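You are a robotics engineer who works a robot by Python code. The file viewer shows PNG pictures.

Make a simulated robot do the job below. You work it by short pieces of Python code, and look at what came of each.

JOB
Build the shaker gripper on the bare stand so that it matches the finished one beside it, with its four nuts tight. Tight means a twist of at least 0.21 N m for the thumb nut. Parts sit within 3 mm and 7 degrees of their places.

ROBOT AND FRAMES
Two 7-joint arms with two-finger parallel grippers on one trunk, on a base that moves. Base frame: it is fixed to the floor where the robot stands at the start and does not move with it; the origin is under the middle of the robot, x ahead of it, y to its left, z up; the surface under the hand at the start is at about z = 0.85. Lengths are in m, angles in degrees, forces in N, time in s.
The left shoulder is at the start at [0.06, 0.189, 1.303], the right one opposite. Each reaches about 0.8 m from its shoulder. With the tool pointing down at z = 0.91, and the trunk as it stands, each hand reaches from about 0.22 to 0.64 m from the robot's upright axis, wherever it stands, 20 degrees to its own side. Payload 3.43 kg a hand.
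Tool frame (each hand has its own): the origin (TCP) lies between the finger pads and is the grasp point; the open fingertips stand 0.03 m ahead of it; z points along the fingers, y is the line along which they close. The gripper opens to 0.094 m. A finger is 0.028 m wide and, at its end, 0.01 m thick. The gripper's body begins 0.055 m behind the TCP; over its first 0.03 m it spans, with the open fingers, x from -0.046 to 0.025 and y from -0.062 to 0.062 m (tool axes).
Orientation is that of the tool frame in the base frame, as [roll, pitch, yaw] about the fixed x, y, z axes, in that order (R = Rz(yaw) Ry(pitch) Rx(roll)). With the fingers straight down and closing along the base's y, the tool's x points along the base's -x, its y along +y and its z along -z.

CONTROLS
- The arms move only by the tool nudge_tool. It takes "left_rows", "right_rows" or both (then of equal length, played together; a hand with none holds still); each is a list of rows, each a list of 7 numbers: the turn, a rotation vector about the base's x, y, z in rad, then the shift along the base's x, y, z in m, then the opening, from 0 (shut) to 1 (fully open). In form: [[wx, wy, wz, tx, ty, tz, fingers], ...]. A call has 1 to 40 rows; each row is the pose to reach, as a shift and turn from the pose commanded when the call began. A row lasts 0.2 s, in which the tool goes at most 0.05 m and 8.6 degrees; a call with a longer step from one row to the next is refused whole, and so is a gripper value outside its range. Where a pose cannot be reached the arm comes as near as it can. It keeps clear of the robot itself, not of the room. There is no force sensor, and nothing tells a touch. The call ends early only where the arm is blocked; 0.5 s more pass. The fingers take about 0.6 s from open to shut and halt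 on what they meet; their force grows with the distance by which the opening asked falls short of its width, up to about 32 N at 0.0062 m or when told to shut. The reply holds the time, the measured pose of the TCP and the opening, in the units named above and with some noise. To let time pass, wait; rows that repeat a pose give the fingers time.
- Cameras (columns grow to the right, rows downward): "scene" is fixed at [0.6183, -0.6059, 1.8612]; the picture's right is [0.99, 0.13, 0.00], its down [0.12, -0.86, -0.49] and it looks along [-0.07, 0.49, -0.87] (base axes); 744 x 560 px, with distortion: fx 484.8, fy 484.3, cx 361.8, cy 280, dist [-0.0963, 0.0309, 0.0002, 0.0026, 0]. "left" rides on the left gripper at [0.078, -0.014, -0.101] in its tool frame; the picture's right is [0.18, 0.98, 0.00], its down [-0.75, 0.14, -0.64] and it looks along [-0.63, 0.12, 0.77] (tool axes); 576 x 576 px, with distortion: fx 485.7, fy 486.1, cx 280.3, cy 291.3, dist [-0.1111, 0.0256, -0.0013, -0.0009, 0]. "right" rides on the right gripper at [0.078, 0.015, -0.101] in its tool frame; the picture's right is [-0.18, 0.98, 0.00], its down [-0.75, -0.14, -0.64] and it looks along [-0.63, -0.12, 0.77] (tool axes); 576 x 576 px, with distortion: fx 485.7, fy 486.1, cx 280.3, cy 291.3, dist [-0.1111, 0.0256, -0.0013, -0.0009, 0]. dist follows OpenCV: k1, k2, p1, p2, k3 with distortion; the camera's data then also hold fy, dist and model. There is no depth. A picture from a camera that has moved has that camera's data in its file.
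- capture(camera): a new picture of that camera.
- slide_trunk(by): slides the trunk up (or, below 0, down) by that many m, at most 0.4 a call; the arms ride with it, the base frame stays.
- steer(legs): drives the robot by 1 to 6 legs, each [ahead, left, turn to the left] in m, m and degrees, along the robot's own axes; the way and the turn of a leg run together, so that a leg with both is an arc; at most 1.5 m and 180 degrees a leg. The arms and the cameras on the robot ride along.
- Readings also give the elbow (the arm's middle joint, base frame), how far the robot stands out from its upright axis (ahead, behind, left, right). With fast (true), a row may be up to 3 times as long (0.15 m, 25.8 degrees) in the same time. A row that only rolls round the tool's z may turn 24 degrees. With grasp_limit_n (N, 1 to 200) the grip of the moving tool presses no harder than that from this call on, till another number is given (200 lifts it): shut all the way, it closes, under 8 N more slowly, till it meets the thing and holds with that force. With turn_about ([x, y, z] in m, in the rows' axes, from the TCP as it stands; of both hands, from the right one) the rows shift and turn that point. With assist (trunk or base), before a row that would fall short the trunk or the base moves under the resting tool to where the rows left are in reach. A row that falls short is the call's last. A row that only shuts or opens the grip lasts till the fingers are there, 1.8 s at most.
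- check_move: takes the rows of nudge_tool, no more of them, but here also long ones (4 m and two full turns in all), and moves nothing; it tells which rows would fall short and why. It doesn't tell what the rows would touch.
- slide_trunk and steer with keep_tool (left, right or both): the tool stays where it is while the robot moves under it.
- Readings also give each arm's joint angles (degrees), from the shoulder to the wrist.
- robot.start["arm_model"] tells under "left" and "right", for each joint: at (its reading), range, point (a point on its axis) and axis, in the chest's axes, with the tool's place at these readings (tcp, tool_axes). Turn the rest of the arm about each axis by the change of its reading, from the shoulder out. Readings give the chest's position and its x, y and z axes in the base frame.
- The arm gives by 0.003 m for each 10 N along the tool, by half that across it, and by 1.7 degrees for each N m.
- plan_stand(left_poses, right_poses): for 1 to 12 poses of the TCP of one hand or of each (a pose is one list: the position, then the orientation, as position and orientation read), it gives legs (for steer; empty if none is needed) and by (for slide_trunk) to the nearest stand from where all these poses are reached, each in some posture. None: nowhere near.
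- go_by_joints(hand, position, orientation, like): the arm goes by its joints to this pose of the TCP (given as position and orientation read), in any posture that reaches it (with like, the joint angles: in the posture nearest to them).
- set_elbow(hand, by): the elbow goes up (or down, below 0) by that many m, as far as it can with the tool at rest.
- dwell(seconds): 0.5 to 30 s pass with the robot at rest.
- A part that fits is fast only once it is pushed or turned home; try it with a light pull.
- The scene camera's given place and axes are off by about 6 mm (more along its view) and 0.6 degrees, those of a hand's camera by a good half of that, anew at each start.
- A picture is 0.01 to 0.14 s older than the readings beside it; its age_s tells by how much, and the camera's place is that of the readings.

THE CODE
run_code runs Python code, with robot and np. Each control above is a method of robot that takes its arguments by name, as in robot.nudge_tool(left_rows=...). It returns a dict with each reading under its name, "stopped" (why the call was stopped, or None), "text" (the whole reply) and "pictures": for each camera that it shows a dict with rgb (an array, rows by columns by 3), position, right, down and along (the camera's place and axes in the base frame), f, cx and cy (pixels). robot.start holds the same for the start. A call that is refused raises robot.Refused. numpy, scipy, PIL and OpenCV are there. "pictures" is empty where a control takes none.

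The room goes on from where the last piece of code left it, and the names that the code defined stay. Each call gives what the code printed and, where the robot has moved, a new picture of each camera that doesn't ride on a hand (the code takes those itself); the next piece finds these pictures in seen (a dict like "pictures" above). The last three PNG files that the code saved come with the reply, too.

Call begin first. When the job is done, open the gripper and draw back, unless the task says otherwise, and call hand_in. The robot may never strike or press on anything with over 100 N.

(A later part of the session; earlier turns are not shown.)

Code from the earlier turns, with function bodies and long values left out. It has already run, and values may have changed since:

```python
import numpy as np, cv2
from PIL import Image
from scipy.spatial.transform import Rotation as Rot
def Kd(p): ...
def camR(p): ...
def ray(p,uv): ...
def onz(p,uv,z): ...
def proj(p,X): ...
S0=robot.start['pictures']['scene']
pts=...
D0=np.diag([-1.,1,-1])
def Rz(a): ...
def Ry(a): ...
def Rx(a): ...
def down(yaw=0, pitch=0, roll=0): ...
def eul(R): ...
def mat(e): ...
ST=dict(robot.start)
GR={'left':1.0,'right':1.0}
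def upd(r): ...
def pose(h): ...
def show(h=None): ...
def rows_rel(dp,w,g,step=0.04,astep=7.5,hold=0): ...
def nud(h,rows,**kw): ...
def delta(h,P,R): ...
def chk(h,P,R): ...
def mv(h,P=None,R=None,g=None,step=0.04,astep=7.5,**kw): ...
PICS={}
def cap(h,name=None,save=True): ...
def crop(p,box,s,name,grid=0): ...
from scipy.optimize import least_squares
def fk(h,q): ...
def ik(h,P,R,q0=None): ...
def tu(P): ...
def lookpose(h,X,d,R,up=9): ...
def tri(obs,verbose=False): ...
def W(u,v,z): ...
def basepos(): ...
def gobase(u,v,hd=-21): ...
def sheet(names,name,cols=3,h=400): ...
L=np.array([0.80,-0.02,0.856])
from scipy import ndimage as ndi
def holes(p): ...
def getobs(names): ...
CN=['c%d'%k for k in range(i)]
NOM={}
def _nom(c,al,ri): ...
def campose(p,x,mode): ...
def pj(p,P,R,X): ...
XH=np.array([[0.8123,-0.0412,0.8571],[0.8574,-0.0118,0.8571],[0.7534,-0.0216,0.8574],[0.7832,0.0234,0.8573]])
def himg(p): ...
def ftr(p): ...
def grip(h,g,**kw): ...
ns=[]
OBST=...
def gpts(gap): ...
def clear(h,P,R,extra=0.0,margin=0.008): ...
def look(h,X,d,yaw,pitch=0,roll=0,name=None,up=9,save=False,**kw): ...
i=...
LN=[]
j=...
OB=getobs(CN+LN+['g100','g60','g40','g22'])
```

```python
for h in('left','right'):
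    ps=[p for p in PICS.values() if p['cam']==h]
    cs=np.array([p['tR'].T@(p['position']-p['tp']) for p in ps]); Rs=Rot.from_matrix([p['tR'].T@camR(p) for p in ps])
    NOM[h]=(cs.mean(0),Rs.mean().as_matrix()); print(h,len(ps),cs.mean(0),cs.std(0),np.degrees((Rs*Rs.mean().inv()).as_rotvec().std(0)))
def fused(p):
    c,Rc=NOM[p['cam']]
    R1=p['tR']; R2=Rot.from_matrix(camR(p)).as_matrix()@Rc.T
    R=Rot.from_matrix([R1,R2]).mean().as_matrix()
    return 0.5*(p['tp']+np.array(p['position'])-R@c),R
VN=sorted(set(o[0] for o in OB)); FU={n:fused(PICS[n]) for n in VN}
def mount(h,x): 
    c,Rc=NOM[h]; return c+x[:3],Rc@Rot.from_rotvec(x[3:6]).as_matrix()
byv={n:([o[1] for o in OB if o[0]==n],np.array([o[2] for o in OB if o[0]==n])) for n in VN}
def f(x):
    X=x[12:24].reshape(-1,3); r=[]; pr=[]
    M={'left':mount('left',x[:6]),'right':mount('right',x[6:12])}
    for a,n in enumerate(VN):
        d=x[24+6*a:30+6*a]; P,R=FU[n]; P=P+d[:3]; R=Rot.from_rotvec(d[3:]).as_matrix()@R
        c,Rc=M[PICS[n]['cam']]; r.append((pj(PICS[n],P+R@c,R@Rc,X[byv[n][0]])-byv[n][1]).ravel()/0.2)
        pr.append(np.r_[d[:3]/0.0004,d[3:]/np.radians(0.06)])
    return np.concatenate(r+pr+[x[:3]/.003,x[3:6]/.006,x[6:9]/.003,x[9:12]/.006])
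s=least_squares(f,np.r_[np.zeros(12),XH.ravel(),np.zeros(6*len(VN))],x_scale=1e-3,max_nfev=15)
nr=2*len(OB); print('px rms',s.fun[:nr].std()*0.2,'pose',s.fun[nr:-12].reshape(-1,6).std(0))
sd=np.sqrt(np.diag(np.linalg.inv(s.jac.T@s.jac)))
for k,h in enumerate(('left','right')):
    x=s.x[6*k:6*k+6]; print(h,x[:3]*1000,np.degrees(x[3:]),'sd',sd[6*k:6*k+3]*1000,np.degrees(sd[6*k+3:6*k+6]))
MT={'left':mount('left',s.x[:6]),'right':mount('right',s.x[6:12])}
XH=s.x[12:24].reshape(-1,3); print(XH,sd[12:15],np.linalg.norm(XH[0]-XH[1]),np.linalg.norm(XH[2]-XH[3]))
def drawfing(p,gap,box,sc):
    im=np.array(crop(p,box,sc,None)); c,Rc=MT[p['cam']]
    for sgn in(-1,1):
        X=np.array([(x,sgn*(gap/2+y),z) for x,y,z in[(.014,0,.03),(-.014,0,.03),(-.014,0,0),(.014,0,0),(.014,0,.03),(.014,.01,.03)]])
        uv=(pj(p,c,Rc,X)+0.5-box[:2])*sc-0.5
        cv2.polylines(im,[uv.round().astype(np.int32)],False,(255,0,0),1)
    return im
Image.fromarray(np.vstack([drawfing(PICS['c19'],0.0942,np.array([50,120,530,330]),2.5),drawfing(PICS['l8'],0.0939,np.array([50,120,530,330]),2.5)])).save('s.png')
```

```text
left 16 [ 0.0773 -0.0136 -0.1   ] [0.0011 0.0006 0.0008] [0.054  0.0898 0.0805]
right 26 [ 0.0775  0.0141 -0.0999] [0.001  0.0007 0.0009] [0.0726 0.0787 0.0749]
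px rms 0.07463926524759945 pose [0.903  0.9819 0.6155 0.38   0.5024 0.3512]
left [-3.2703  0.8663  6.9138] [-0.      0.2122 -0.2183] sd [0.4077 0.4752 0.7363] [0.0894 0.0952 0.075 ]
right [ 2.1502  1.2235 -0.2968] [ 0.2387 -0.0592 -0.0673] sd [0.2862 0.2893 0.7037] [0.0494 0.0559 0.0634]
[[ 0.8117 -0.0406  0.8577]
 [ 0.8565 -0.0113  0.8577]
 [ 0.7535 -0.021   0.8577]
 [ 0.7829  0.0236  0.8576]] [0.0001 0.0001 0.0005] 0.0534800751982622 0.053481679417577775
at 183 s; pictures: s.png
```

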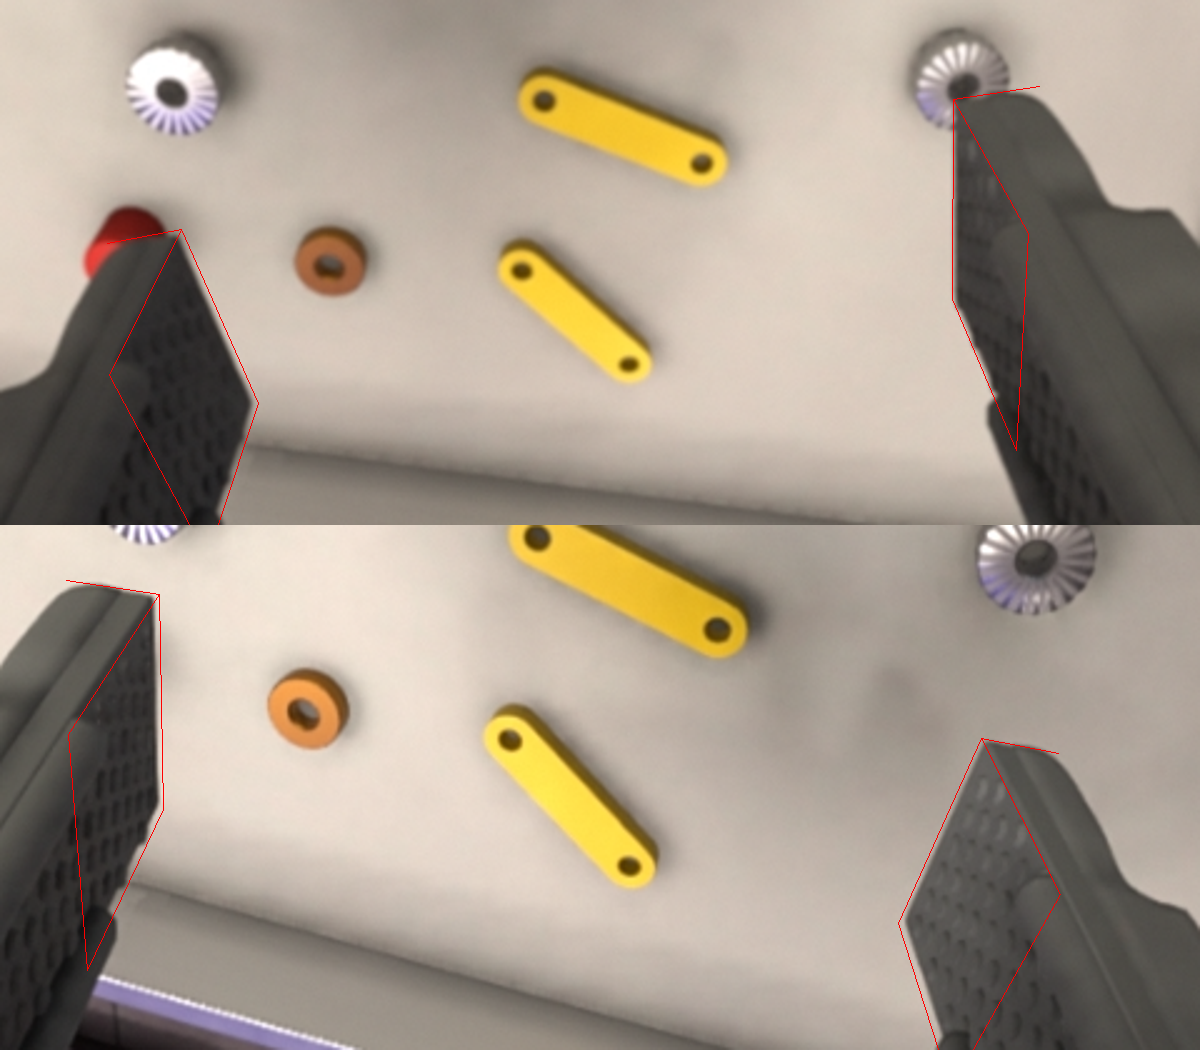

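```python
def calib(p):
    if p['cam']=='scene': p['P'],p['R']=np.array(p['position']),camR(p); return p
    p['fP'],p['fR']=fused(p); c,Rc=MT[p['cam']]; p['P']=p['fP']+p['fR']@c; p['R']=p['fR']@Rc; return p
for p in PICS.values(): calib(p)
S0['cam']='scene'; calib(S0)
def cap(h,name=None,save=False):
    r=robot.capture(camera=h); p=r['pictures'][h]; p['cam']=h
    if h!='scene': p['tp'],p['tR']=pose(h); p['gap']=ST[h+'_finger_gap']
    calib(p)
    if name:
        PICS[name]=p
        if save: Image.fromarray(p['rgb']).save(name+'.png')
    return p
def G_(p): return PICS[p] if isinstance(p,str) else p
def ray(p,uv):
    p=G_(p); K,d=Kd(p)
    n=cv2.undistortPointsIter(np.array(uv,float).reshape(-1,1,2),K,d,None,None,(3,50,1e-9)).reshape(-1,2)
    v=np.c_[n,np.ones(len(n))]@p['R'].T
    return v/np.linalg.norm(v,axis=1,keepdims=True)
def onz(p,uv,z):
    p=G_(p); v=ray(p,uv); o=p['P']; r=o+v*((z-o[2])/v[:,2:3])
    return r[0] if np.ndim(uv)==1 else r
def pj(p,P,R,X):
    c=(np.reshape(X,(-1,3))-P)@R; x=c[:,0]/c[:,2]; y=c[:,1]/c[:,2]; k1,k2,p1,p2,k3=p['dist']; r2=x*x+y*y; s=1+r2*(k1+r2*k2)
    return np.c_[(x*s+2*p1*x*y+p2*(r2+2*x*x))*p['f']+p['cx'],(y*s+p1*(r2+2*y*y)+2*p2*x*y)*p['fy']+p['cy']]
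def proj(p,X):
    p=G_(p); uv=pj(p,p['P'],p['R'],X); return uv[0] if np.ndim(X)==1 else uv
def tri(obs,verbose=False):
    A=np.zeros((3,3)); b=np.zeros(3)
    for n,uv in obs:
        p=G_(n); v=ray(p,uv)[0]; M=np.eye(3)-np.outer(v,v); A+=M; b+=M@p['P']
    X=np.linalg.solve(A,b)
    if verbose: print(X.round(4),[(proj(n,X)-uv).round(1).tolist() for n,uv in obs])
    return X
CAMT=MT
for o in [[('c0',(126,154)),('b1',(147,291)),('c5',(1249-1152,611-400))],[('c0',(346,106)),('b1',(315,213)),('c4',(768-576,509-400))],
          [('c0',(156,296)),('c4',(776-576,743-400)),('c3',(338,155)),('c1',(747-576,226))],[('b1',(405,314)),('c4',(932-576,594-400)),('c5',(1403-1152,577-400))],
          [('b1',(271,262)),('c4',(796-576,596-400)),('c3',(346,255)),('c1',(892-576,183))],[('b1',(309,157)),('c0',(337,69)),('c4',(786-576,470-400))]]: tri(o,1)
mv('left',W(0.55,0.68,1.13),down(-21))
mv('right',W(0.56,0.2,1.10),down(-21))
B=np.array([0.635,0.075,0.93]); SN=[]
for yaw,pit,d in[(-21,0,0.25),(25,0,0.25),(69,0,0.25),(120,0,0.25),(-66,0,0.25),(-111,0,0.25)]:
    n='s%d'%len(SN)
    if look('right',B,d,yaw,pit,name=n,up=12) is not None: SN.append(n)
sheet(SN,'s')
```

```text
[0.5832 0.0824 0.976 ] [[74.6, -30.8], [47.7, -35.1], [14.7, 109.7]]
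[0.6128 0.1368 0.9688] [[1.5, 3.8], [-1.3, -2.7], [-1.1, 0.2]]
[0.6498 0.0002 0.9707] [[0.9, 1.0], [-1.2, 0.1], [-1.5, 0.7], [-0.5, -1.6]]
[0.6951 0.1247 0.9725] [[0.6, -0.3], [-0.9, 1.2], [-0.0, -0.7]]
[0.638  0.0745 0.9244] [[-0.4, 0.1], [0.1, 1.1], [-1.4, 0.5], [1.0, -1.6]]
[0.6128 0.1377 0.9092] [[0.1, -0.8], [-0.3, 1.9], [-0.8, -0.7]]
[0.627 0.109 1.051] right hand would fall short: row 9, 10, 11, 12, 13, 14, 15, 16, 17, 18, 19, 20, 21 (row 9: joint 7 at its end (1 is at the shoulder); short by 0.003 m and 8.0 d
[0.653 0.105 1.051] right hand would fall short: row 9, 10, 11, 12, 13, 14, 15, 16 (row 9: joint 7 at its end (1 is at the shoulder); short by 0.003 m and 6.0 degrees; another post
at 196 s; pictures: scene, s.png
```

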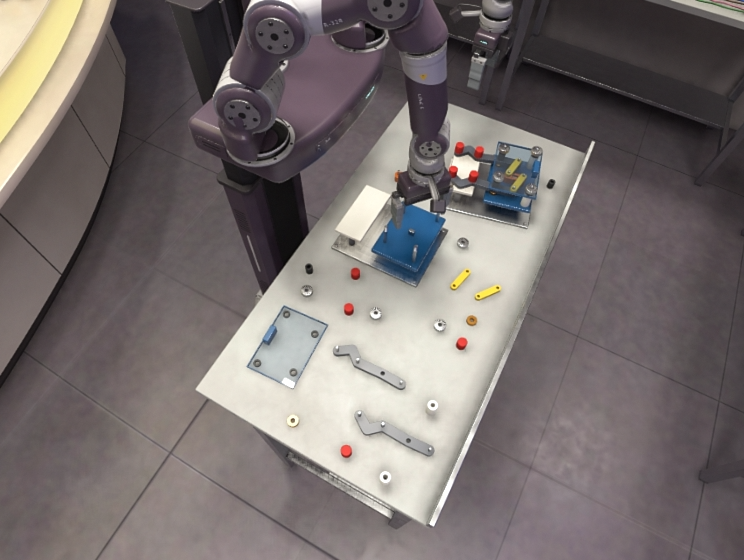

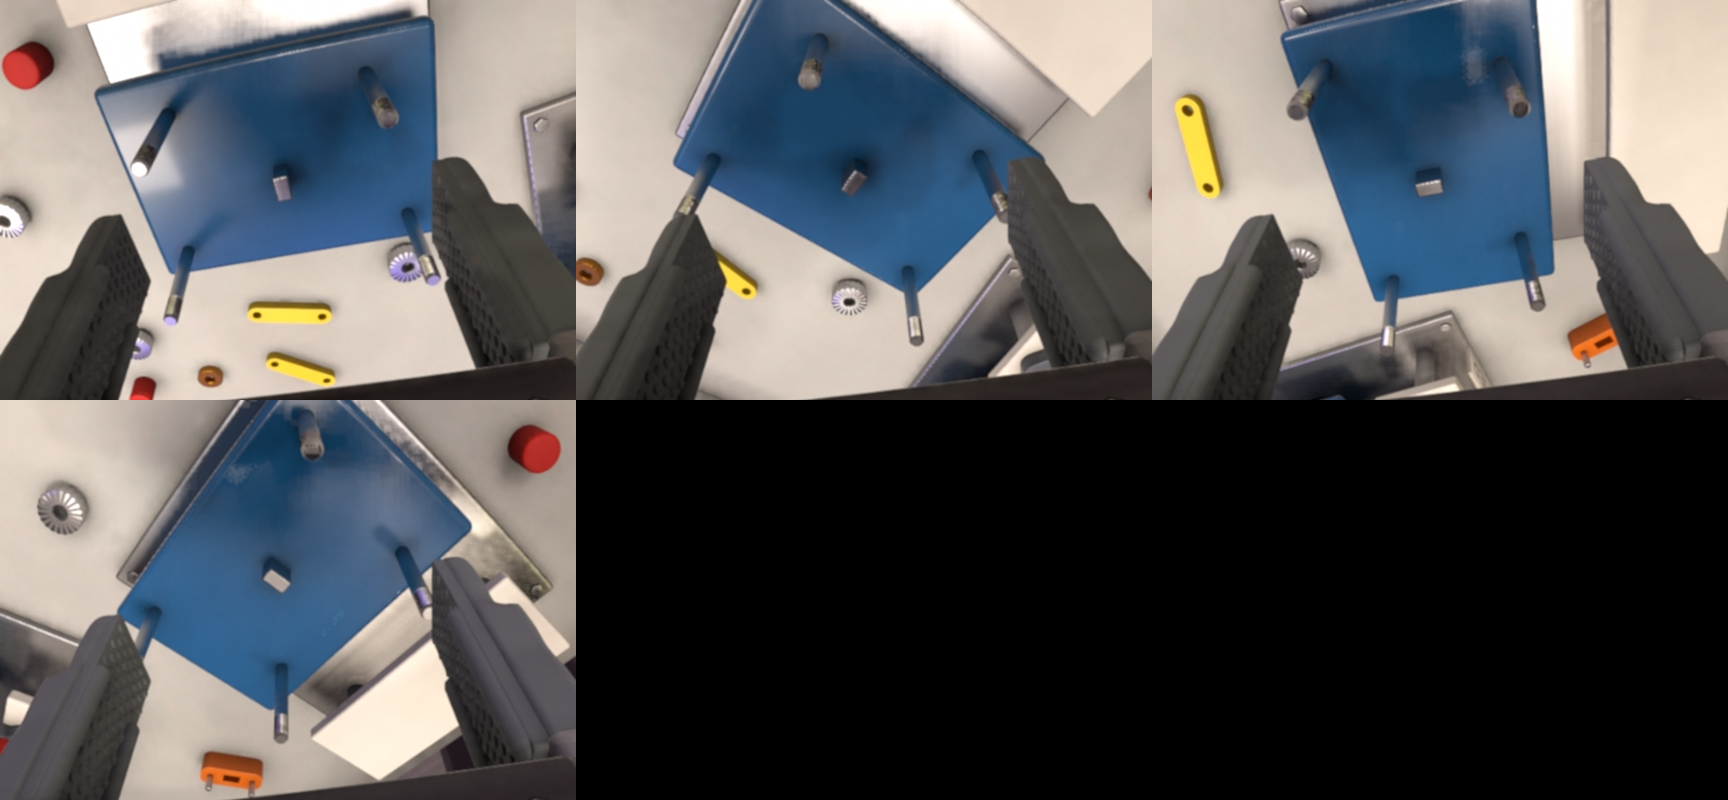

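```python
def fmask(p):
    if 'mask' in p: return p['mask']
    m=np.zeros((576,576),np.uint8); c,Rc=MT[p['cam']]; g=p.get('gap',0.094)/2
    for s in(-1,1):
        for xs,ys,zs in[((-.014,.014),(0,.0095),(.03,0.0)),((-.0155,.0155),(0.002,.018),(.013,-.045)),((-.0155,.0155),(0,.018),(-.002,-.045))]:
            X=np.array([(x,s*(g+y),z) for x in xs for y in ys for z in zs]); uv=pj(p,c,Rc,X)
            cv2.fillConvexPoly(m,cv2.convexHull(uv.round().astype(np.int32)),1)
    poly=[(0,420),(576,352),(576,576),(0,576)] if p['cam']=='right' else [(0,362),(576,426),(576,576),(0,576)]
    cv2.fillConvexPoly(m,np.array(poly,np.int32),1); m[:3]=1; m[:,:3]=1; m[:,-3:]=1
    p['mask']=cv2.dilate(m,np.ones((5,5),np.uint8))>0; return p['mask']
EZ=np.array([0,0,1.])
def e_line(a,b,n=10):
    a=np.array(a,float);b=np.array(b,float); t=np.linspace(0,1,n)[:,None]; return a+(b-a)*t,np.tile((b-a)/np.linalg.norm(b-a),(n,1))
def _fr(c,C,ax):
    d=C-c; d=d-ax*(d@ax); D=np.linalg.norm(d); d=d/D; return d,np.cross(ax,d),D
def e_sides(c,r,h0,h1,C,n=8,ax=EZ):
    c=np.array(c,float); d,e,D=_fr(c,C,ax); a=np.arccos(min(r/D,0.99)); o=[]
    for s in(-1,1):
        q=c+r*(np.cos(a)*d+s*np.sin(a)*e); o.append(e_line(q+ax*h0,q+ax*h1,n))
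    return cat(o)
def e_rim(c,r,C,part='all',n=16,ax=EZ):
    c=np.array(c,float); d,e,D=_fr(c,C,ax)
    a={'all':np.linspace(0,360,n,endpoint=False),'near':np.linspace(-65,65,n),'far':np.linspace(105,255,n)}[part]; a=np.radians(a)[:,None]
    return c+r*(np.cos(a)*d+np.sin(a)*e),-np.sin(a)*d+np.cos(a)*e
def e_arc(c,r,a0,a1,n=10,R=np.eye(3)):
    a=np.radians(np.linspace(a0,a1,n))[:,None]; d,e=R[:,0],R[:,1]
    return np.array(c)+r*(np.cos(a)*d+np.sin(a)*e),-np.sin(a)*d+np.cos(a)*e
def cat(l): return np.vstack([a[0] for a in l]),np.vstack([a[1] for a in l])
def fimg(p):
    if 'fi' not in p: p['fi']=cv2.GaussianBlur(p['rgb'].astype(np.float32),(0,0),0.6)
    return p['fi']
def search(p,uv,nr,rng,usemask=True,thr=8.):
    im=fimg(p); s=np.arange(-rng-0.5,rng+0.51,0.25); tg=np.c_[-nr[:,1],nr[:,0]]; pr=0
    for t in(-1,0,1):
        q=uv[:,None]+s[None,:,None]*nr[:,None]+t*tg[:,None]
        pr=pr+np.stack([ndi.map_coordinates(im[...,k],[q[...,1],q[...,0]],order=1,mode='nearest') for k in range(3)],-1)/3
    g=np.linalg.norm(pr[:,4:]-pr[:,:-4],axis=2); ss=s[2:-2]; g=ndi.gaussian_filter1d(g,1.2,axis=1,mode='nearest')
    pk=np.zeros_like(g,bool); pk[:,1:-1]=(g[:,1:-1]>=g[:,2:])&(g[:,1:-1]>g[:,:-2])
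    sc=np.sqrt(g)*np.exp(-ss**2/(2*(0.8*rng)**2))*pk; k=np.clip(sc.argmax(1),1,len(ss)-2); I=np.arange(len(k))
    a,b,c=g[I,k-1],g[I,k],g[I,k+1]; off=ss[k]+0.25*np.clip((a-c)/(2*(a-2*b+c)-1e-9),-1,1)
    w=np.clip((b-3)/(thr*2),0,1)*(sc.max(1)>0)
    ok=(uv[:,0]>3)&(uv[:,0]<im.shape[1]-4)&(uv[:,1]>3)&(uv[:,1]<im.shape[0]-4)
    if usemask:
        ui=np.clip(uv.round().astype(int),0,575); ok&=~fmask(p)[ui[:,1],ui[:,0]]
        if p.get('xmask') is not None: ok&=~p['xmask'][ui[:,1],ui[:,0]]
    return off,w*ok
def camd(p,d):
    dR=Rot.from_rotvec(d[3:]).as_matrix(); return p['fP']+d[:3]+dR@(p['P']-p['fP']),dR@p['R']
def efit(views,model,x0,sd,rngs=(6,4,2.5,2),cam=(0.0005,0.05),pxs=0.7,verbose=True):
    views=[G_(v) for v in views]; x0=np.array(x0,float); sd=np.array(sd,float); fr=sd>0; nf=fr.sum(); nc=6 if cam else 0
    S=np.r_[sd[fr],np.tile([cam[0]]*3+[np.radians(cam[1])]*3,len(views)) if cam else []]; z=np.zeros(len(S))
    def unp(z):
        x=x0.copy(); x[fr]+=z[:nf]*S[:nf]; return x,((z[nf:]*S[nf:]).reshape(-1,6) if cam else np.zeros((len(views),6)))
    for rng in rngs:
        x,D=unp(z); M=[]
        for p,d in zip(views,D):
            P,R=camd(p,d); X,Tn=model(x,p['P']); uv=pj(p,P,R,X); t=pj(p,P,R,X+Tn*1e-4)-uv; t/=np.linalg.norm(t,axis=1,keepdims=True)+1e-12
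            nr=np.c_[t[:,1],-t[:,0]]; off,w=search(p,uv,nr,rng); M.append((uv+nr*off[:,None],nr,w))
        def res(z):
            x,D=unp(z); return np.concatenate([((pj(p,*camd(p,d),model(x,p['P'])[0])-m[0])*m[1]).sum(1) for p,d,m in zip(views,D,M)])
        w=np.concatenate([m[2] for m in M]); r0=res(z); J=np.stack([(res(z+1e-3*e)-r0)/1e-3 for e in np.eye(len(z))],1); dz=np.zeros(len(z))
        for it in range(12):
            r=r0+J@dz; c=max(0.5,rng/2*(0.75**it)); ww=w/(1+(r/c)**2)/pxs**2
            Hs=J.T@(J*ww[:,None])+np.eye(len(z)); dz=-np.linalg.solve(Hs,J.T@(ww*r0)+z)
        z=z+dz
    x,D=unp(z); r=r0+J@dz; ok=w>0.3; sdx=np.zeros(len(x)); sdx[fr]=np.sqrt(np.diag(np.linalg.inv(Hs)))[:nf]*S[:nf]
    info=dict(n=int(ok.sum()),inl=float((abs(r[ok])<0.8).mean()) if ok.any() else 0,med=float(np.median(abs(r[ok]))) if ok.any() else 9,sd=sdx,D=D,views=views,M=M,model=model,x=x)
    if verbose: print('fit n',info['n'],'inl %.2f med %.2f'%(info['inl'],info['med']))
    return x,info
def overlay(info,k=0,box=None,sc=3,pad=15,size=None):
    p=info['views'][k]; uv=pj(p,*camd(p,info['D'][k]),info['model'](info['x'],p['P'])[0]); w=info['M'][k][2]
    if box is None:
        u=uv[w>0] if (w>0).any() else uv; lo=u.min(0)-pad; hi=u.max(0)+pad; c=(lo+hi)/2; hs=(hi-lo).max()/2; box=np.r_[c-hs,c+hs].round().astype(int); box[3]=box[1]+box[2]-box[0]
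    box=np.array(box)
    if size: sc=size/(box[2]-box[0])
    im=np.array(Image.fromarray(p['rgb']).crop(tuple(box)).resize((int(round((box[2]-box[0])*sc)),int(round((box[3]-box[1])*sc))),Image.BICUBIC))
    for q,ww in zip((uv+0.5-box[:2])*sc-0.5,w): cv2.circle(im,tuple(int(v) for v in q.round()),1,(0,255,0) if ww>0.3 else (255,0,255),-1)
    return im
def tile(ims,name='s',cols=3):
    ims=list(ims); H=max(i.shape[0] for i in ims); Wd=max(i.shape[1] for i in ims); cols=min(cols,len(ims))
    ims=[np.pad(i,((0,H-i.shape[0]),(0,Wd-i.shape[1]),(0,0))) for i in ims]
    while len(ims)%cols: ims.append(np.zeros_like(ims[0]))
    Image.fromarray(np.vstack([np.hstack(ims[k:k+cols]) for k in range(0,len(ims),cols)])).save(name+'.png')
# stand: x,y,z(plate top),yaw, xf,yf,xr,yr, H, r, shaft a,b,h,rot, chamfer, plate x0,x1,hw
def standm(x,C,shaft=True,plate=True):
    o=np.array(x[:3]); R=Rz(x[3]); E=[]
    for sx,sy in[(x[4],-x[5]),(x[4],x[5]),(x[6],-x[7]),(x[6],x[7])]:
        c=o+R@[sx,sy,0]; E+=[e_sides(c,x[9],0.003,x[8]-0.003,C,12),e_rim(c+EZ*x[8],x[9]-x[14],C,'all',14),e_rim(c,x[9],C,'near',5)]
    if shaft:
        Rs=Rz(x[3]+x[13]); a,b=x[10],x[11]; t=o+EZ*x[12]
        for s in(-1,1): E+=[e_line(t+Rs@[-a*.7,s*b,0],t+Rs@[a*.7,s*b,0],6),e_line(t+Rs@[s*a,-b*.6,0],t+Rs@[s*a,b*.6,0],4)]
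    return cat(E)
x0=[0.638,0.0745,0.909,-20,-0.045,0.05,0.037,0.066,0.062,0.004,0.006,0.004,0.015,0,0.0007]
sd=[.002,.002,.002,1,.002,.002,.002,.002,.002,.0005,.001,.001,.002,3,.0004]
SV=SN+['c0','c4','c5','b1']
xs,inf=efit(SV,standm,x0,sd,rngs=(7,5,3,2,2)); print(xs,inf['sd']); print((inf['D'][:,:3]*1000).round(1))
tile([overlay(inf,k,size=800) for k in(0,2)],cols=2)
```

```text
fit n 1269 inl 0.95 med 0.16
[  0.6372   0.075    0.9094 -20.1498  -0.0448   0.0499   0.037    0.0659   0.0627   0.0038   0.0065   0.0036   0.0152   1.1925   0.0009] [0.0002 0.0002 0.0004 0.0234 0.0001 0.0001 0.0001 0.0001 0.0001 0.     0.0001 0.0001 0.0001 0.8086 0.    ]
[[ 0.5  0.4  0.3]
 [-0.5 -0.3  0.1]
 [-0.2 -0.4 -0.1]
 [ 0.2  0.2  0.2]
 [ 0.9  0.3 -0.1]
 [-0.8 -0.4  0. ]
 [ 0.2  0.3  0.2]
 [-0.3 -0.3 -0.6]]
at 196 s; pictures: s.png
```

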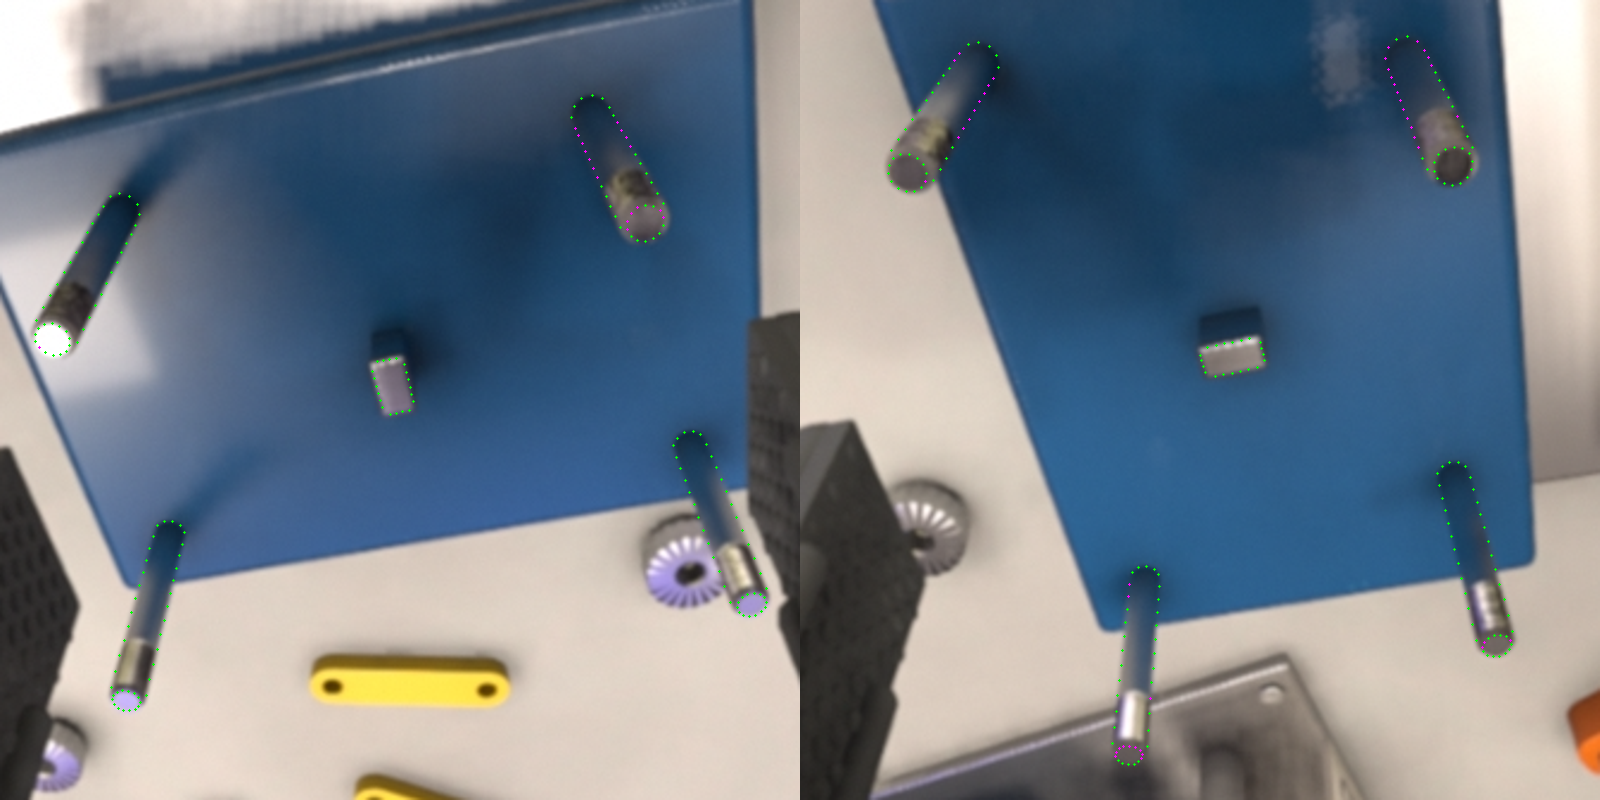

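```python
STAND=xs.copy(); SO=xs[:3].copy(); SYAW=xs[3]; SR=Rz(SYAW)
def S(x,y,z=0): return SO+SR@np.array([x,y,z])
def toS(P): return (np.array(P)-SO)@SR
def yawof(R): return np.degrees(np.arctan2(-R[1,0],-R[0,0]))
def q7_after(h,P,R):
    # relative yaw that keeps joint 7 inside its range
    p,R0=pose(h); dy=(yawof(R)-yawof(R0)+180)%360-180; q7=ST[h+'_joint angles'][6]; sg=1 if h=='left' else -1
    q1=ST[h+'_joint angles'][0]; b=ST['robot x, y, heading']; sh=np.array([b[0],b[1],0])+Rz(b[2])@[0.058,0.189*sg,0]
    d=(np.array(P)-sh)@Rz(b[2]); q1n=sg*np.degrees(np.arctan2(d[1],d[0]))
    best=min((dy,dy-360,dy+360),key=lambda a:max(0,abs(q7+sg*a-(q1n-q1))-168)*10+abs(a)*0.01)
    return best,q7+sg*best-(q1n-q1)
def go(h,P,R,check=True,extra=0,**kw):
    P=np.array(P,float); p,R0=pose(h); dy,q7=q7_after(h,P,R)
    if abs(dy)>150:
        Pm=(p+P)/2; Rm=down(yawof(R0)+dy/2)
        if not go(h,Pm,Rm,check,extra,**kw): return False
    if check:
        b=clear(h,P,R,extra)
        if b: print('not clear',b,P.round(3)); return False
    t=chk(h,P,R)['text']
    if 'every row' not in t: print(P.round(3),t[:200]); return False
    r=mv(h,P,R,**kw); return not r['stopped']
def look(h,X,d,yaw,pitch=0,roll=0,name=None,up=12,save=False):
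    R=down(yaw,pitch,roll); P=lookpose(h,X,d,R,up)
    if not go(h,P,R): return None
    upd(robot.dwell(seconds=0.5)); return cap(h,name,save=save)
EST={k:onz(S0,(180+u/3,80+v/3),0.86) for k,(u,v) in pts.items()}
print(EST['link1'],XH[2:].mean(0),EST['link2'],XH[:2].mean(0))
go('right',W(0.6,0.1,1.08),down(20))
vs=[]
for n,X,d,yaw in[('j1a',(0.60,-0.26,0.86),0.27,69),('j1b',(0.60,-0.26,0.86),0.27,-21),('j2a',(0.66,-0.39,0.86),0.29,-21),('j2b',(0.66,-0.39,0.86),0.27,-111),('m1',(0.765,-0.135,0.86),0.24,-21),('m2',(0.53,-0.085,0.86),0.27,69)]:
    if look('right',X,d,yaw,name=n) is not None: vs.append(n)
print(vs); sheet(vs,'s')
```

```text
[ 0.7749 -0.0087  0.86  ] [0.7682 0.0013 0.8577] [ 0.8403 -0.0354  0.86  ] [ 0.8341 -0.0259  0.8577]
not clear {'stand'} [ 0.507 -0.123  0.999]
['j1a', 'j1b', 'j2a', 'j2b', 'm1']
at 215 s; pictures: scene, s.png
```

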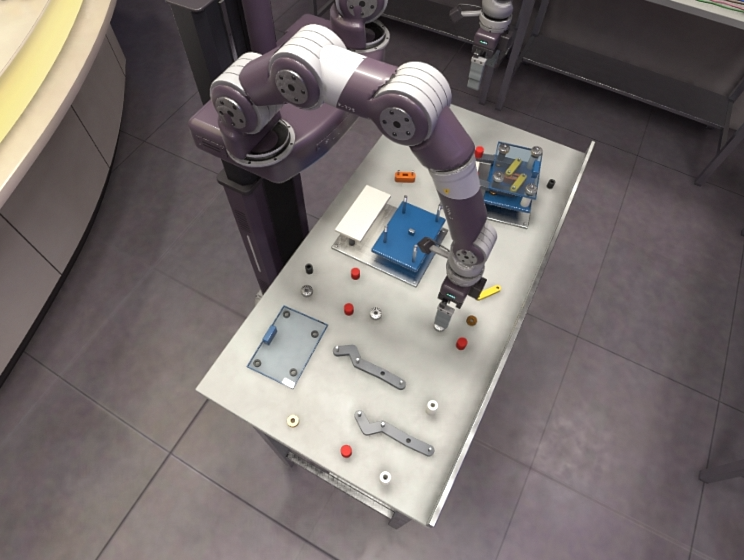

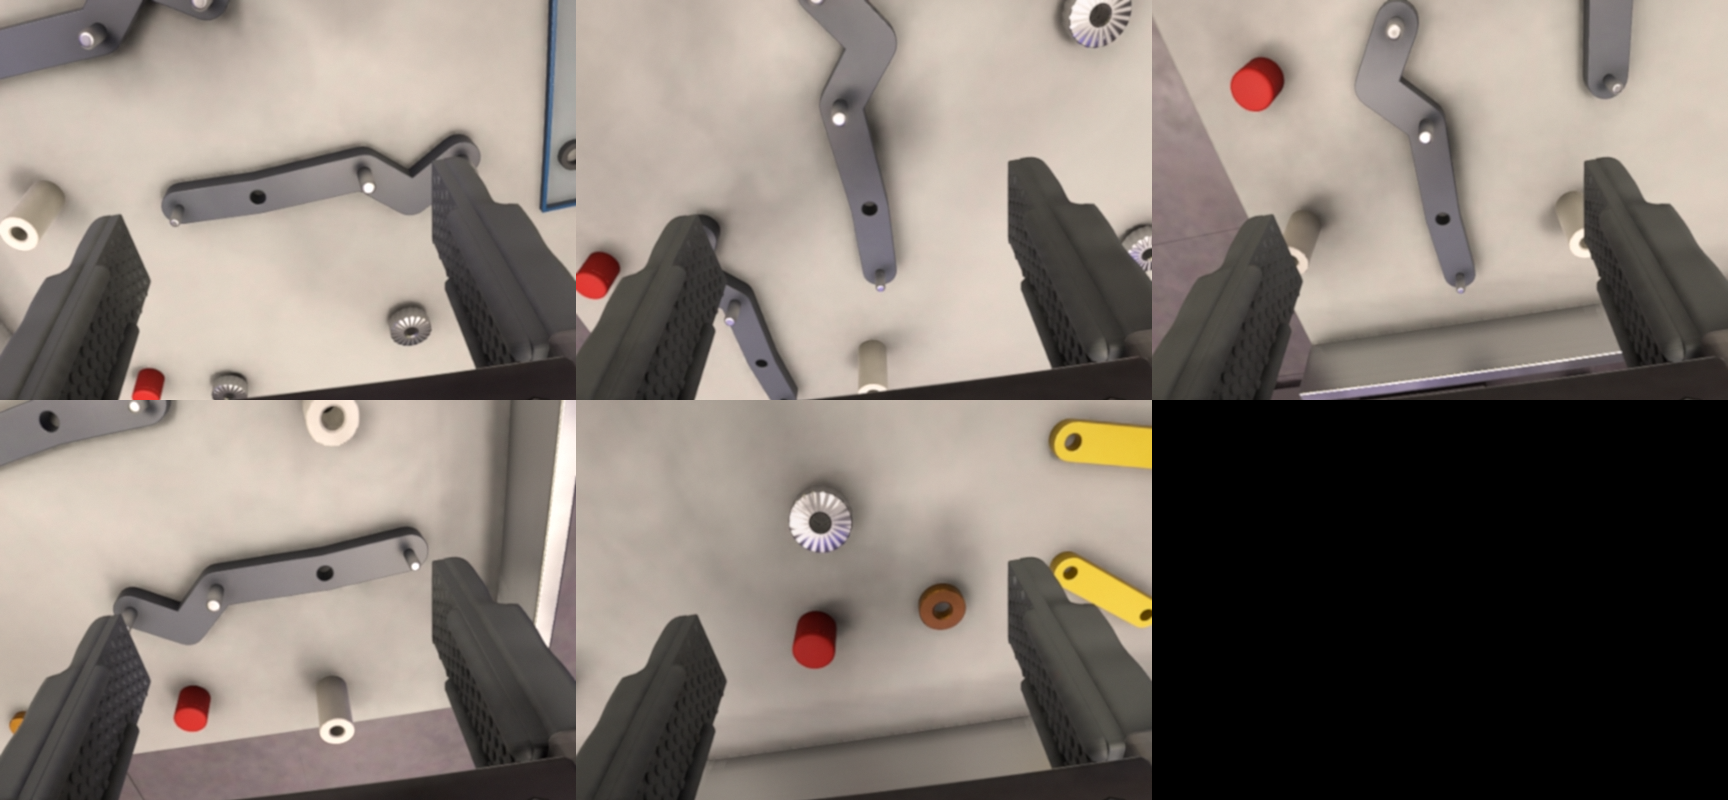

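```python
def ringm(x,C):
    # x,y,z0,h,R,rh
    c=np.array(x[:3]); t=c+EZ*x[3]
    E=[e_rim(c,x[4],C,'near',12),e_rim(t,x[4],C,'all',28),e_sides(c,x[4],0.15*x[3],0.85*x[3],C,6)]
    if x[5]>0.001: E.append(e_rim(t,x[5],C,'all',16))
    return cat(E)
def views_of(X,maxd=0.33,names=None):
    o=[]
    for n,p in PICS.items():
        if names is not None and n not in names: continue
        if p['cam']=='scene' or np.linalg.norm(p['P']-X)>maxd or (np.array(X)-p['P'])@p['R'][:,2]<0.05: continue
        uv=proj(p,np.array(X,float))
        if 25<uv[0]<550 and 25<uv[1]<420 and not fmask(p)[int(uv[1])-18:int(uv[1])+18,int(uv[0])-18:int(uv[0])+18].any(): o.append(n)
    return o
PART={}
ims=[]
for k,ob,h,R,rh in[('orw',[('m1',(942-576,609-400)),('c7',(729-576,201)),('c10',(730-576,450-400))],0.006,0.011,0.0045),
   ('red3',[('m1',(814-576,648-400)),('c7',(616-576,235)),('c11',(1329-1152,456-400))],0.02,0.0105,0),
   ('wh2',[('j2b',(337,331)),('j2a',(1293-1152,260))],0.04,0.0105,0.0045),
   ('wh1',[('j1a',(19,234)),('j2b',(332,17))],0.04,0.0105,0.0045)]:
    X=tri(ob,1); V=views_of(X)[:8]; print(k,V)
    x,inf=efit(V,ringm,[X[0],X[1],0.851,X[2]-0.851,R,rh],[.002,.002,.002,.003,.001,.001*(rh>0)],rngs=(6,4,3,2,2)); PART[k]=x; print(x,inf['sd']); ims.append(overlay(inf,0,size=400))
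tile(ims,cols=4)
```

```text
[ 0.7995 -0.1045  0.8554] [[0.4, -0.2], [-0.1, -0.2], [-0.5, -0.1]]
orw ['c6', 'c7', 'c9', 'c10', 'c11', 'c13', 'g0', 'c14']
fit n 539 inl 0.86 med 0.21
[ 0.799  -0.1044  0.8495  0.0075  0.0117  0.005 ] [0.0002 0.0002 0.0004 0.0001 0.     0.    ]
[ 0.7773 -0.168   0.8695] [[0.3, -0.9], [-0.1, 1.0], [0.2, -0.2]]
red3 ['c11', 'g60', 'g40', 'g22', 'g14', 'g0', 'c18', 'l3']
fit n 410 inl 0.98 med 0.20
[ 0.7776 -0.1681  0.8496  0.0225  0.0106  0.    ] [0.0002 0.0003 0.0004 0.0001 0.     0.    ]
[ 0.6455 -0.4742  0.8909] [[-0.4, -0.5], [-0.4, 0.6]]
wh2 ['j2b']
fit n 68 inl 0.99 med 0.18
[ 0.6457 -0.4737  0.8507  0.0412  0.0103  0.0043] [0.0007 0.0013 0.0016 0.0004 0.0001 0.0001]
[ 0.7222 -0.3234  0.8905] [[0.2, 0.1], [0.2, 0.2]]
wh1 []
Traceback (most recent call last):
  File "code28", line 23, in <module>
    x,inf=efit(V,ringm,[X[0],X[1],0.851,X[2]-0.851,R,rh],[.002,.002,.002,.003,.001,.001*(rh>0)],rngs=(6,4,3,2,2)); PART[k]=x; print(x,inf['sd']); ims.append(overlay(inf,0,size=400))
          ~~~~^^^^^^^^^^^^^^^^^^^^^^^^^^^^^^^^^^^^^^^^^^^^^^^^^^^^^^^^^^^^^^^^^^^^^^^^^^^^^^^^^^^^^^^^^^^^^^^^^^^
  File "code26", line 62, in efit
    w=np.concatenate([m[2] for m in M]); r0=res(z); J=np.stack([(res(z+1e-3*e)-r0)/1e-3 for e in np.eye(len(z))],1); dz=np.zeros(len(z))
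ValueError: need at least one array to concatenate
at 215 s; pictures: none, as the robot has not moved
```

```python
PART['wh1']=np.array([0.7222,-0.3234,0.85,0.0412,0.0103,0.0043])
h1=tri([('j1a',(258,197)),('j1b',(869-576,208))],1); a1=tri([('j1a',(369,187)),('j1b',(838-576,118))],1); r1=tri([('j1a',(175,221)),('j1b',(880-576,287))],1)
h2=tri([('j2a',(1442-1152,218)),('j2b',(325,173))],1); a2=tri([('j2a',(1424-1152,136)),('j2b',(214,205))],1); r2=tri([('j2a',(1460-1152,289)),('j2b',(415,166))],1)
t2=onz('j2a',(1393-1152,33),a2[2]); print(t2)
def ortho(p,c,yaw,z,hw,hh,res=0.0002):
    # rectified top view of plane z: picture right = local x, up = local y
    p=G_(p); xs_=np.arange(-hw,hw,res); ys_=np.arange(hh,-hh,-res); X,Y=np.meshgrid(xs_,ys_)
    Pw=np.c_[X.ravel(),Y.ravel(),np.zeros(X.size)]@Rz(yaw).T+np.array([c[0],c[1],z]); uv=proj(p,Pw).astype(np.float32)
    return cv2.remap(p['rgb'],uv[:,0].reshape(X.shape),uv[:,1].reshape(X.shape),cv2.INTER_CUBIC)
def gridon(im,hw,hh,res=0.0002,step=0.01):
    im=im.copy()
    for x in np.arange(-np.floor(hw/step)*step,hw,step):
        for y in np.arange(-np.floor(hh/step)*step,hh,step):
            cv2.drawMarker(im,(int(round((x+hw)/res)),int(round((hh-y)/res))),(255,0,0) if abs(x)<1e-6 or abs(y)<1e-6 else (0,255,0),cv2.MARKER_CROSS,5,1)
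    return im
y1=np.degrees(np.arctan2(*(h1-a1)[[1,0]])); y2=np.degrees(np.arctan2(*(h2-a2)[[1,0]])); print(y1,y2)
for P_ in(a2,r2,t2): print((P_-h2)@Rz(y2))
for P_ in(a1,r1): print((P_-h1)@Rz(y1))
c1=h1+Rz(y1)@[-0.04,0,0]; c2=h2+Rz(y2)@[-0.04,0,0]
tile([gridon(ortho('j1a',c1,y1,h1[2],.11,.04),.11,.04),gridon(ortho('j2a',c2,y2,h2[2],.11,.04),.11,.04),gridon(ortho('j2b',c2,y2,h2[2],.11,.04),.11,.04)],cols=1)
```

```text
[ 0.6129 -0.2616  0.8609] [[0.2, -0.3], [0.2, 0.3]]
[ 0.5558 -0.2446  0.878 ] [[0.3, -0.3], [0.3, 0.3]]
[ 0.6545 -0.2793  0.8755] [[-0.2, 0.2], [-0.2, -0.2]]
[ 0.6827 -0.3954  0.8593] [[0.2, -0.2], [0.2, 0.3]]
[ 0.6275 -0.3733  0.876 ] [[0.3, -0.4], [0.3, 0.3]]
[ 0.7259 -0.4081  0.8748] [[0.1, -0.1], [0.1, 0.1]]
[ 0.5784 -0.3593  0.876 ]
-16.65052406034238 -21.85109973742776
[-0.0595  0.      0.0167]
[0.0448 0.0043 0.0154]
[-0.1103 -0.0053  0.0167]
[-0.0595 -0.      0.0171]
[ 0.045  -0.005   0.0146]
at 215 s; pictures: s.png
```

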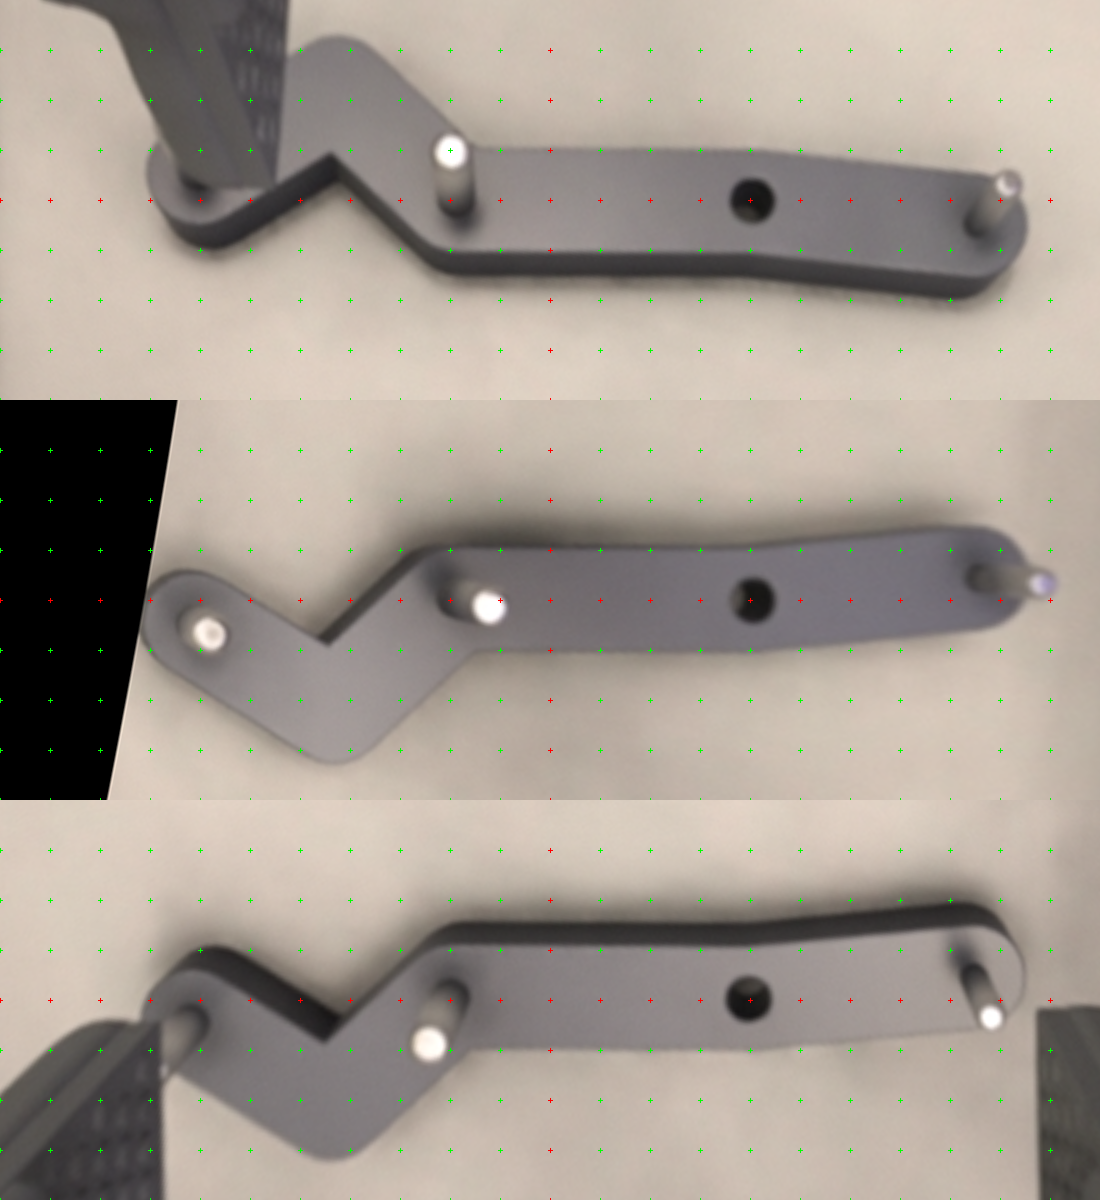

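```python
Q={}
Q['sFR']=tri([('f1',(147,198)),('f2',(215,248)),('f3',(286,231)),('f4',(229,288))],1)
Q['sFL']=tri([('f1',(388,222)),('f2',(365,263)),('f3',(317,332)),('f4',(317,177))],1)
Q['sRR']=tri([('f1',(124,338)),('f2',(191,334)),('f3',(124,224)),('f4',(329,338))],1)
Q['sRL']=tri([('f1',(377,358)),('f2',(362,349)),('f3',(203,352))],1)
Q['jR']=tri([('f1',(163,247)),('f2',(218,274)),('f3',(207,200)),('f4',(294,275))],1)
Q['jL']=tri([('f1',(358,268)),('f2',(349,288)),('f3',(251,304)),('f4',(394,176))],1)
Q['cF']=tri([('f1',(265,226)),('f2',(287,261)),('f3',(262,256)),('f4',(309,220))],1)
Q['cR']=tri([('f1',(257,287)),('f2',(281,300)),('f4',(364,244))],1)
Q['capRm']=tri([('f1',(169,33)),('f2',(233,150)),('f3',(403,198)),('f4',(139,222))],1)
Q['capLm']=tri([('f1',(401,63)),('f2',(372,167)),('f4',(194,100))],1)
Q['capRt']=tri([('f2',(239,63)),('f3',(511,187)),('f4',(40,178))],1)
Q['capLt']=tri([('f2',(394,85)),('f4',(76,43))],1)
src=np.array([[-.0448,-.05],[-.0448,.05],[.037,-.066],[.037,.066]]); dst=np.array([Q[k][:2] for k in('sFR','sFL','sRR','sRL')])
s=least_squares(lambda x:(src@Rz(x[2])[:2,:2].T+x[:2]-dst).ravel(),[0.88,0.28,-8]); print(s.x,s.fun*1000)
FO=np.r_[s.x[:2],SO[2]]; FY=s.x[2]
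for k,v in Q.items(): print(k,((v-FO)@Rz(FY)*1000).round(1))
a=gridon(ortho('f2',FO+Rz(FY)@[-0.05,0,0],FY,0.9345,.125,.09,.00025),.125,.09,.00025); b=gridon(ortho('f1',FO,FY,0.9345,.075,.09,.00025),.075,.09,.00025)
Image.fromarray(np.hstack([a,b])).save('s.png')
```

```text
[0.8328 0.2393 0.9711] [[-0.9, 1.3], [1.0, -0.2], [0.1, -0.7], [-0.5, 0.0]]
[0.8455 0.3378 0.9711] [[-2.8, -0.8], [0.3, -1.5], [-0.6, 2.0], [1.3, -0.6]]
[0.9103 0.2124 0.9714] [[-0.1, -2.3], [0.3, -1.0], [-2.8, 2.2], [-0.1, 0.4]]
[0.9314 0.3437 0.9699] [[-0.3, -0.4], [0.1, -0.3], [-0.4, 0.5]]
[0.8761 0.2331 0.943 ] [[-1.0, 0.7], [-0.4, -0.1], [1.4, 0.3], [1.0, -0.5]]
[0.8908 0.3325 0.9437] [[-1.9, -0.2], [-0.8, -0.3], [1.2, 1.1], [2.2, -0.8]]
[0.8643 0.2852 0.9438] [[-1.6, 0.3], [-0.5, -0.2], [1.3, 0.8], [1.5, -0.7]]
[0.9009 0.2804 0.9453] [[0.3, -0.4], [-0.1, -0.1], [0.3, 0.4]]
[0.7747 0.2534 0.9517] [[-2.1, 1.3], [-0.1, 1.1], [2.7, 0.2], [1.1, -1.5]]
[0.7864 0.3402 0.952 ] [[-2.0, -0.7], [1.4, -0.0], [0.5, 0.6]]
[0.722  0.2617 0.9501] [[2.0, -2.8], [2.6, -0.4], [4.8, 3.1]]
[0.7357 0.3477 0.9511] [[0.5, -0.8], [0.9, 1.0]]
[ 0.8839  0.2827 -8.1105] [-0.3065  0.2398  1.0657  0.7844  0.8549 -0.2144 -1.6141 -0.8098]
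sFR [-44.5 -50.2  61.7]
sFL [-45.7  49.1  61.7]
sRR [ 36.1 -65.9  62. ]
sRL [38.5 67.  60.5]
jR [ -0.7 -50.2  33.6]
jL [-0.2 50.2 34.3]
cF [-19.7  -0.3  34.4]
cR [17.2  0.1 35.9]
capRm [-103.9  -44.4   42.3]
capLm [-104.6   43.1   42.6]
capRt [-157.3  -43.6   40.7]
capLt [-155.8   43.4   41.7]
at 215 s; pictures: s.png
```

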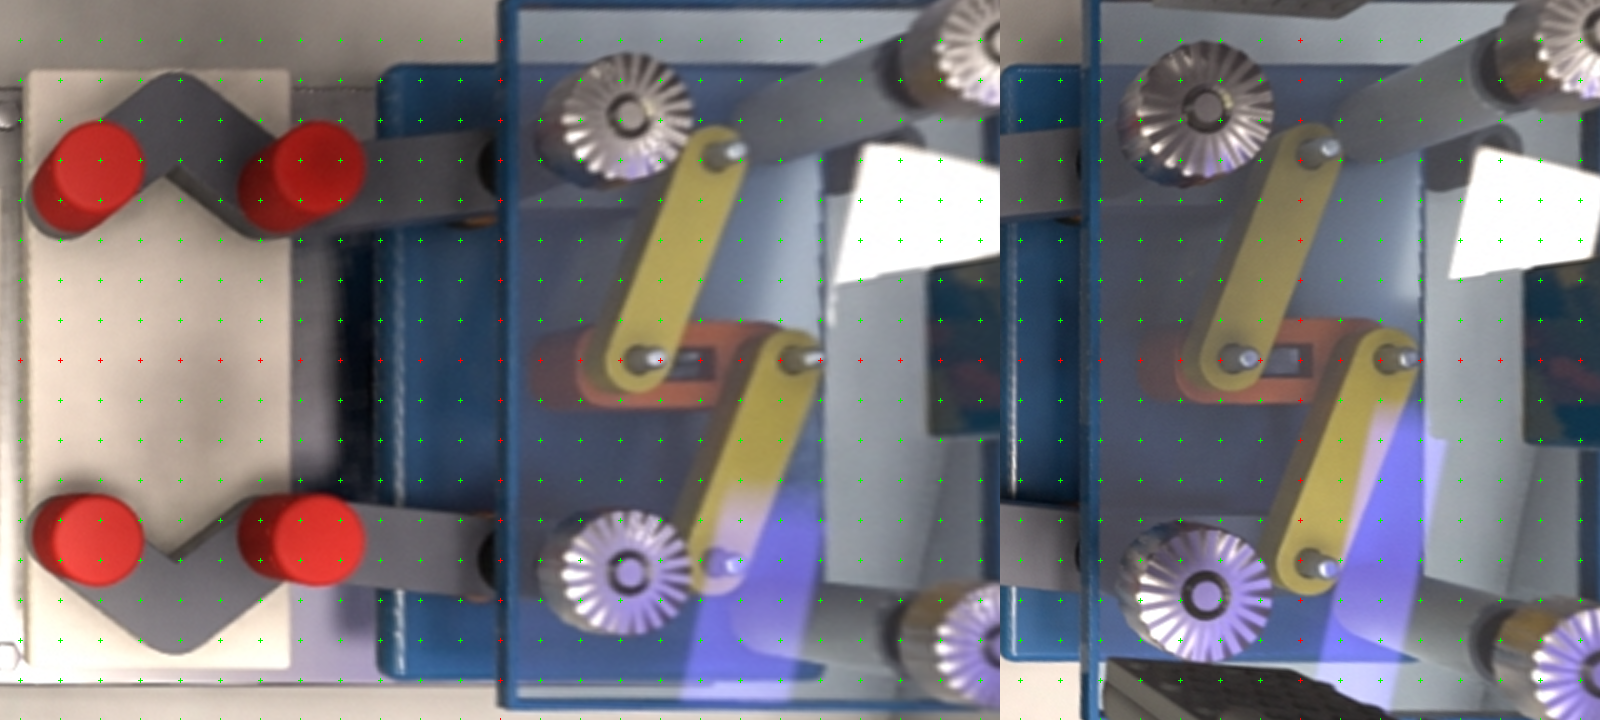

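```python
ZT=0.850
def toolpic(p):
    q={k:v for k,v in p.items()}; c,Rc=MT[p['cam']]; q['fP']=np.zeros(3); q['fR']=D0; q['P']=D0@c; q['R']=D0@Rc; return q
def snap(h,name=None,wait=0.5):
    if wait: upd(robot.dwell(seconds=wait))
    return cap(h,name)
def gval(w): return float(np.clip(w/0.094,0,1))
def rel(h,dp,w=(0,0,0),g=None,step=0.04,astep=7.5,hold=0,**kw):
    return nud(h,rows_rel(dp,w,GR[h] if g is None else g,step,astep,hold),**kw)
def ringt(x,C):
    # x,y,z0,h,R,rh,tilt about x,tilt about y (deg); position is that of the bottom centre
    ax=Rx(x[6])@Ry(x[7])@EZ; c=np.array(x[:3]); t=c+ax*x[3]
    E=[e_rim(c,x[4],C,'near',14,ax),e_rim(t,x[4],C,'all',32,ax),e_sides(c,x[4],0.15*x[3],0.85*x[3],C,6,ax)]
    if x[5]>0.001: E.append(e_rim(t,x[5],C,'all',20,ax))
    return cat(E)
def locate_ring(p,x,sxy=0.004,rngs=(10,6,3,2),verbose=True):
    x,inf=efit([p],ringm,x,[sxy,sxy,0.0003,0,0,0],rngs=rngs,cam=None,verbose=verbose); return x,inf
def travel(h,P,R,z=1.06,extra=0.0,g=None):
    p,R0=pose(h); P=np.array(P,float)
    if p[2]<z-0.005: 
        r=mv(h,[p[0],p[1],z],R0,step=0.03)
        if r['stopped']: return False
    zz=max(z,P[2])
    if not go(h,[P[0],P[1],zz],R,extra=extra,g=g): return False
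    if zz-P[2]>0.002:
        t=chk(h,P,R)['text']
        if 'every row' not in t: print(t[:200]); return False
        return not mv(h,P,R,step=0.03)['stopped']
    return True
k='orw'; x=PART[k].copy(); x[2]=ZT
print(travel('right',[x[0],x[1],0.925],down(SYAW),z=0.98,g=gval(0.045)))
p=snap('right','w1a'); 
x,inf=efit([p],ringm,x,[.003,.003,.0003,.001,.0005,.0005],cam=None); print(x,PART[k]); show('right')
tile([overlay(inf,size=600),p['rgb']])
```

```text
True
fit n 61 inl 0.92 med 0.08
[ 0.7984 -0.1041  0.85    0.0072  0.0118  0.0053] [ 0.799  -0.1044  0.8495  0.0075  0.0117  0.005 ]
right [0.7977, -0.1037, 0.9265] [-179.8, 0.4, 159.9] gap 0.0453 q [-5.2, 70.8, 17.7, 59.5, -0.4, 31.4, 4.7]
t 217.4 base [0.3423, 0.2277, -21.0] chest [0.345, 0.2256, 1.3206] stopped None
at 217 s; pictures: scene, s.png
```

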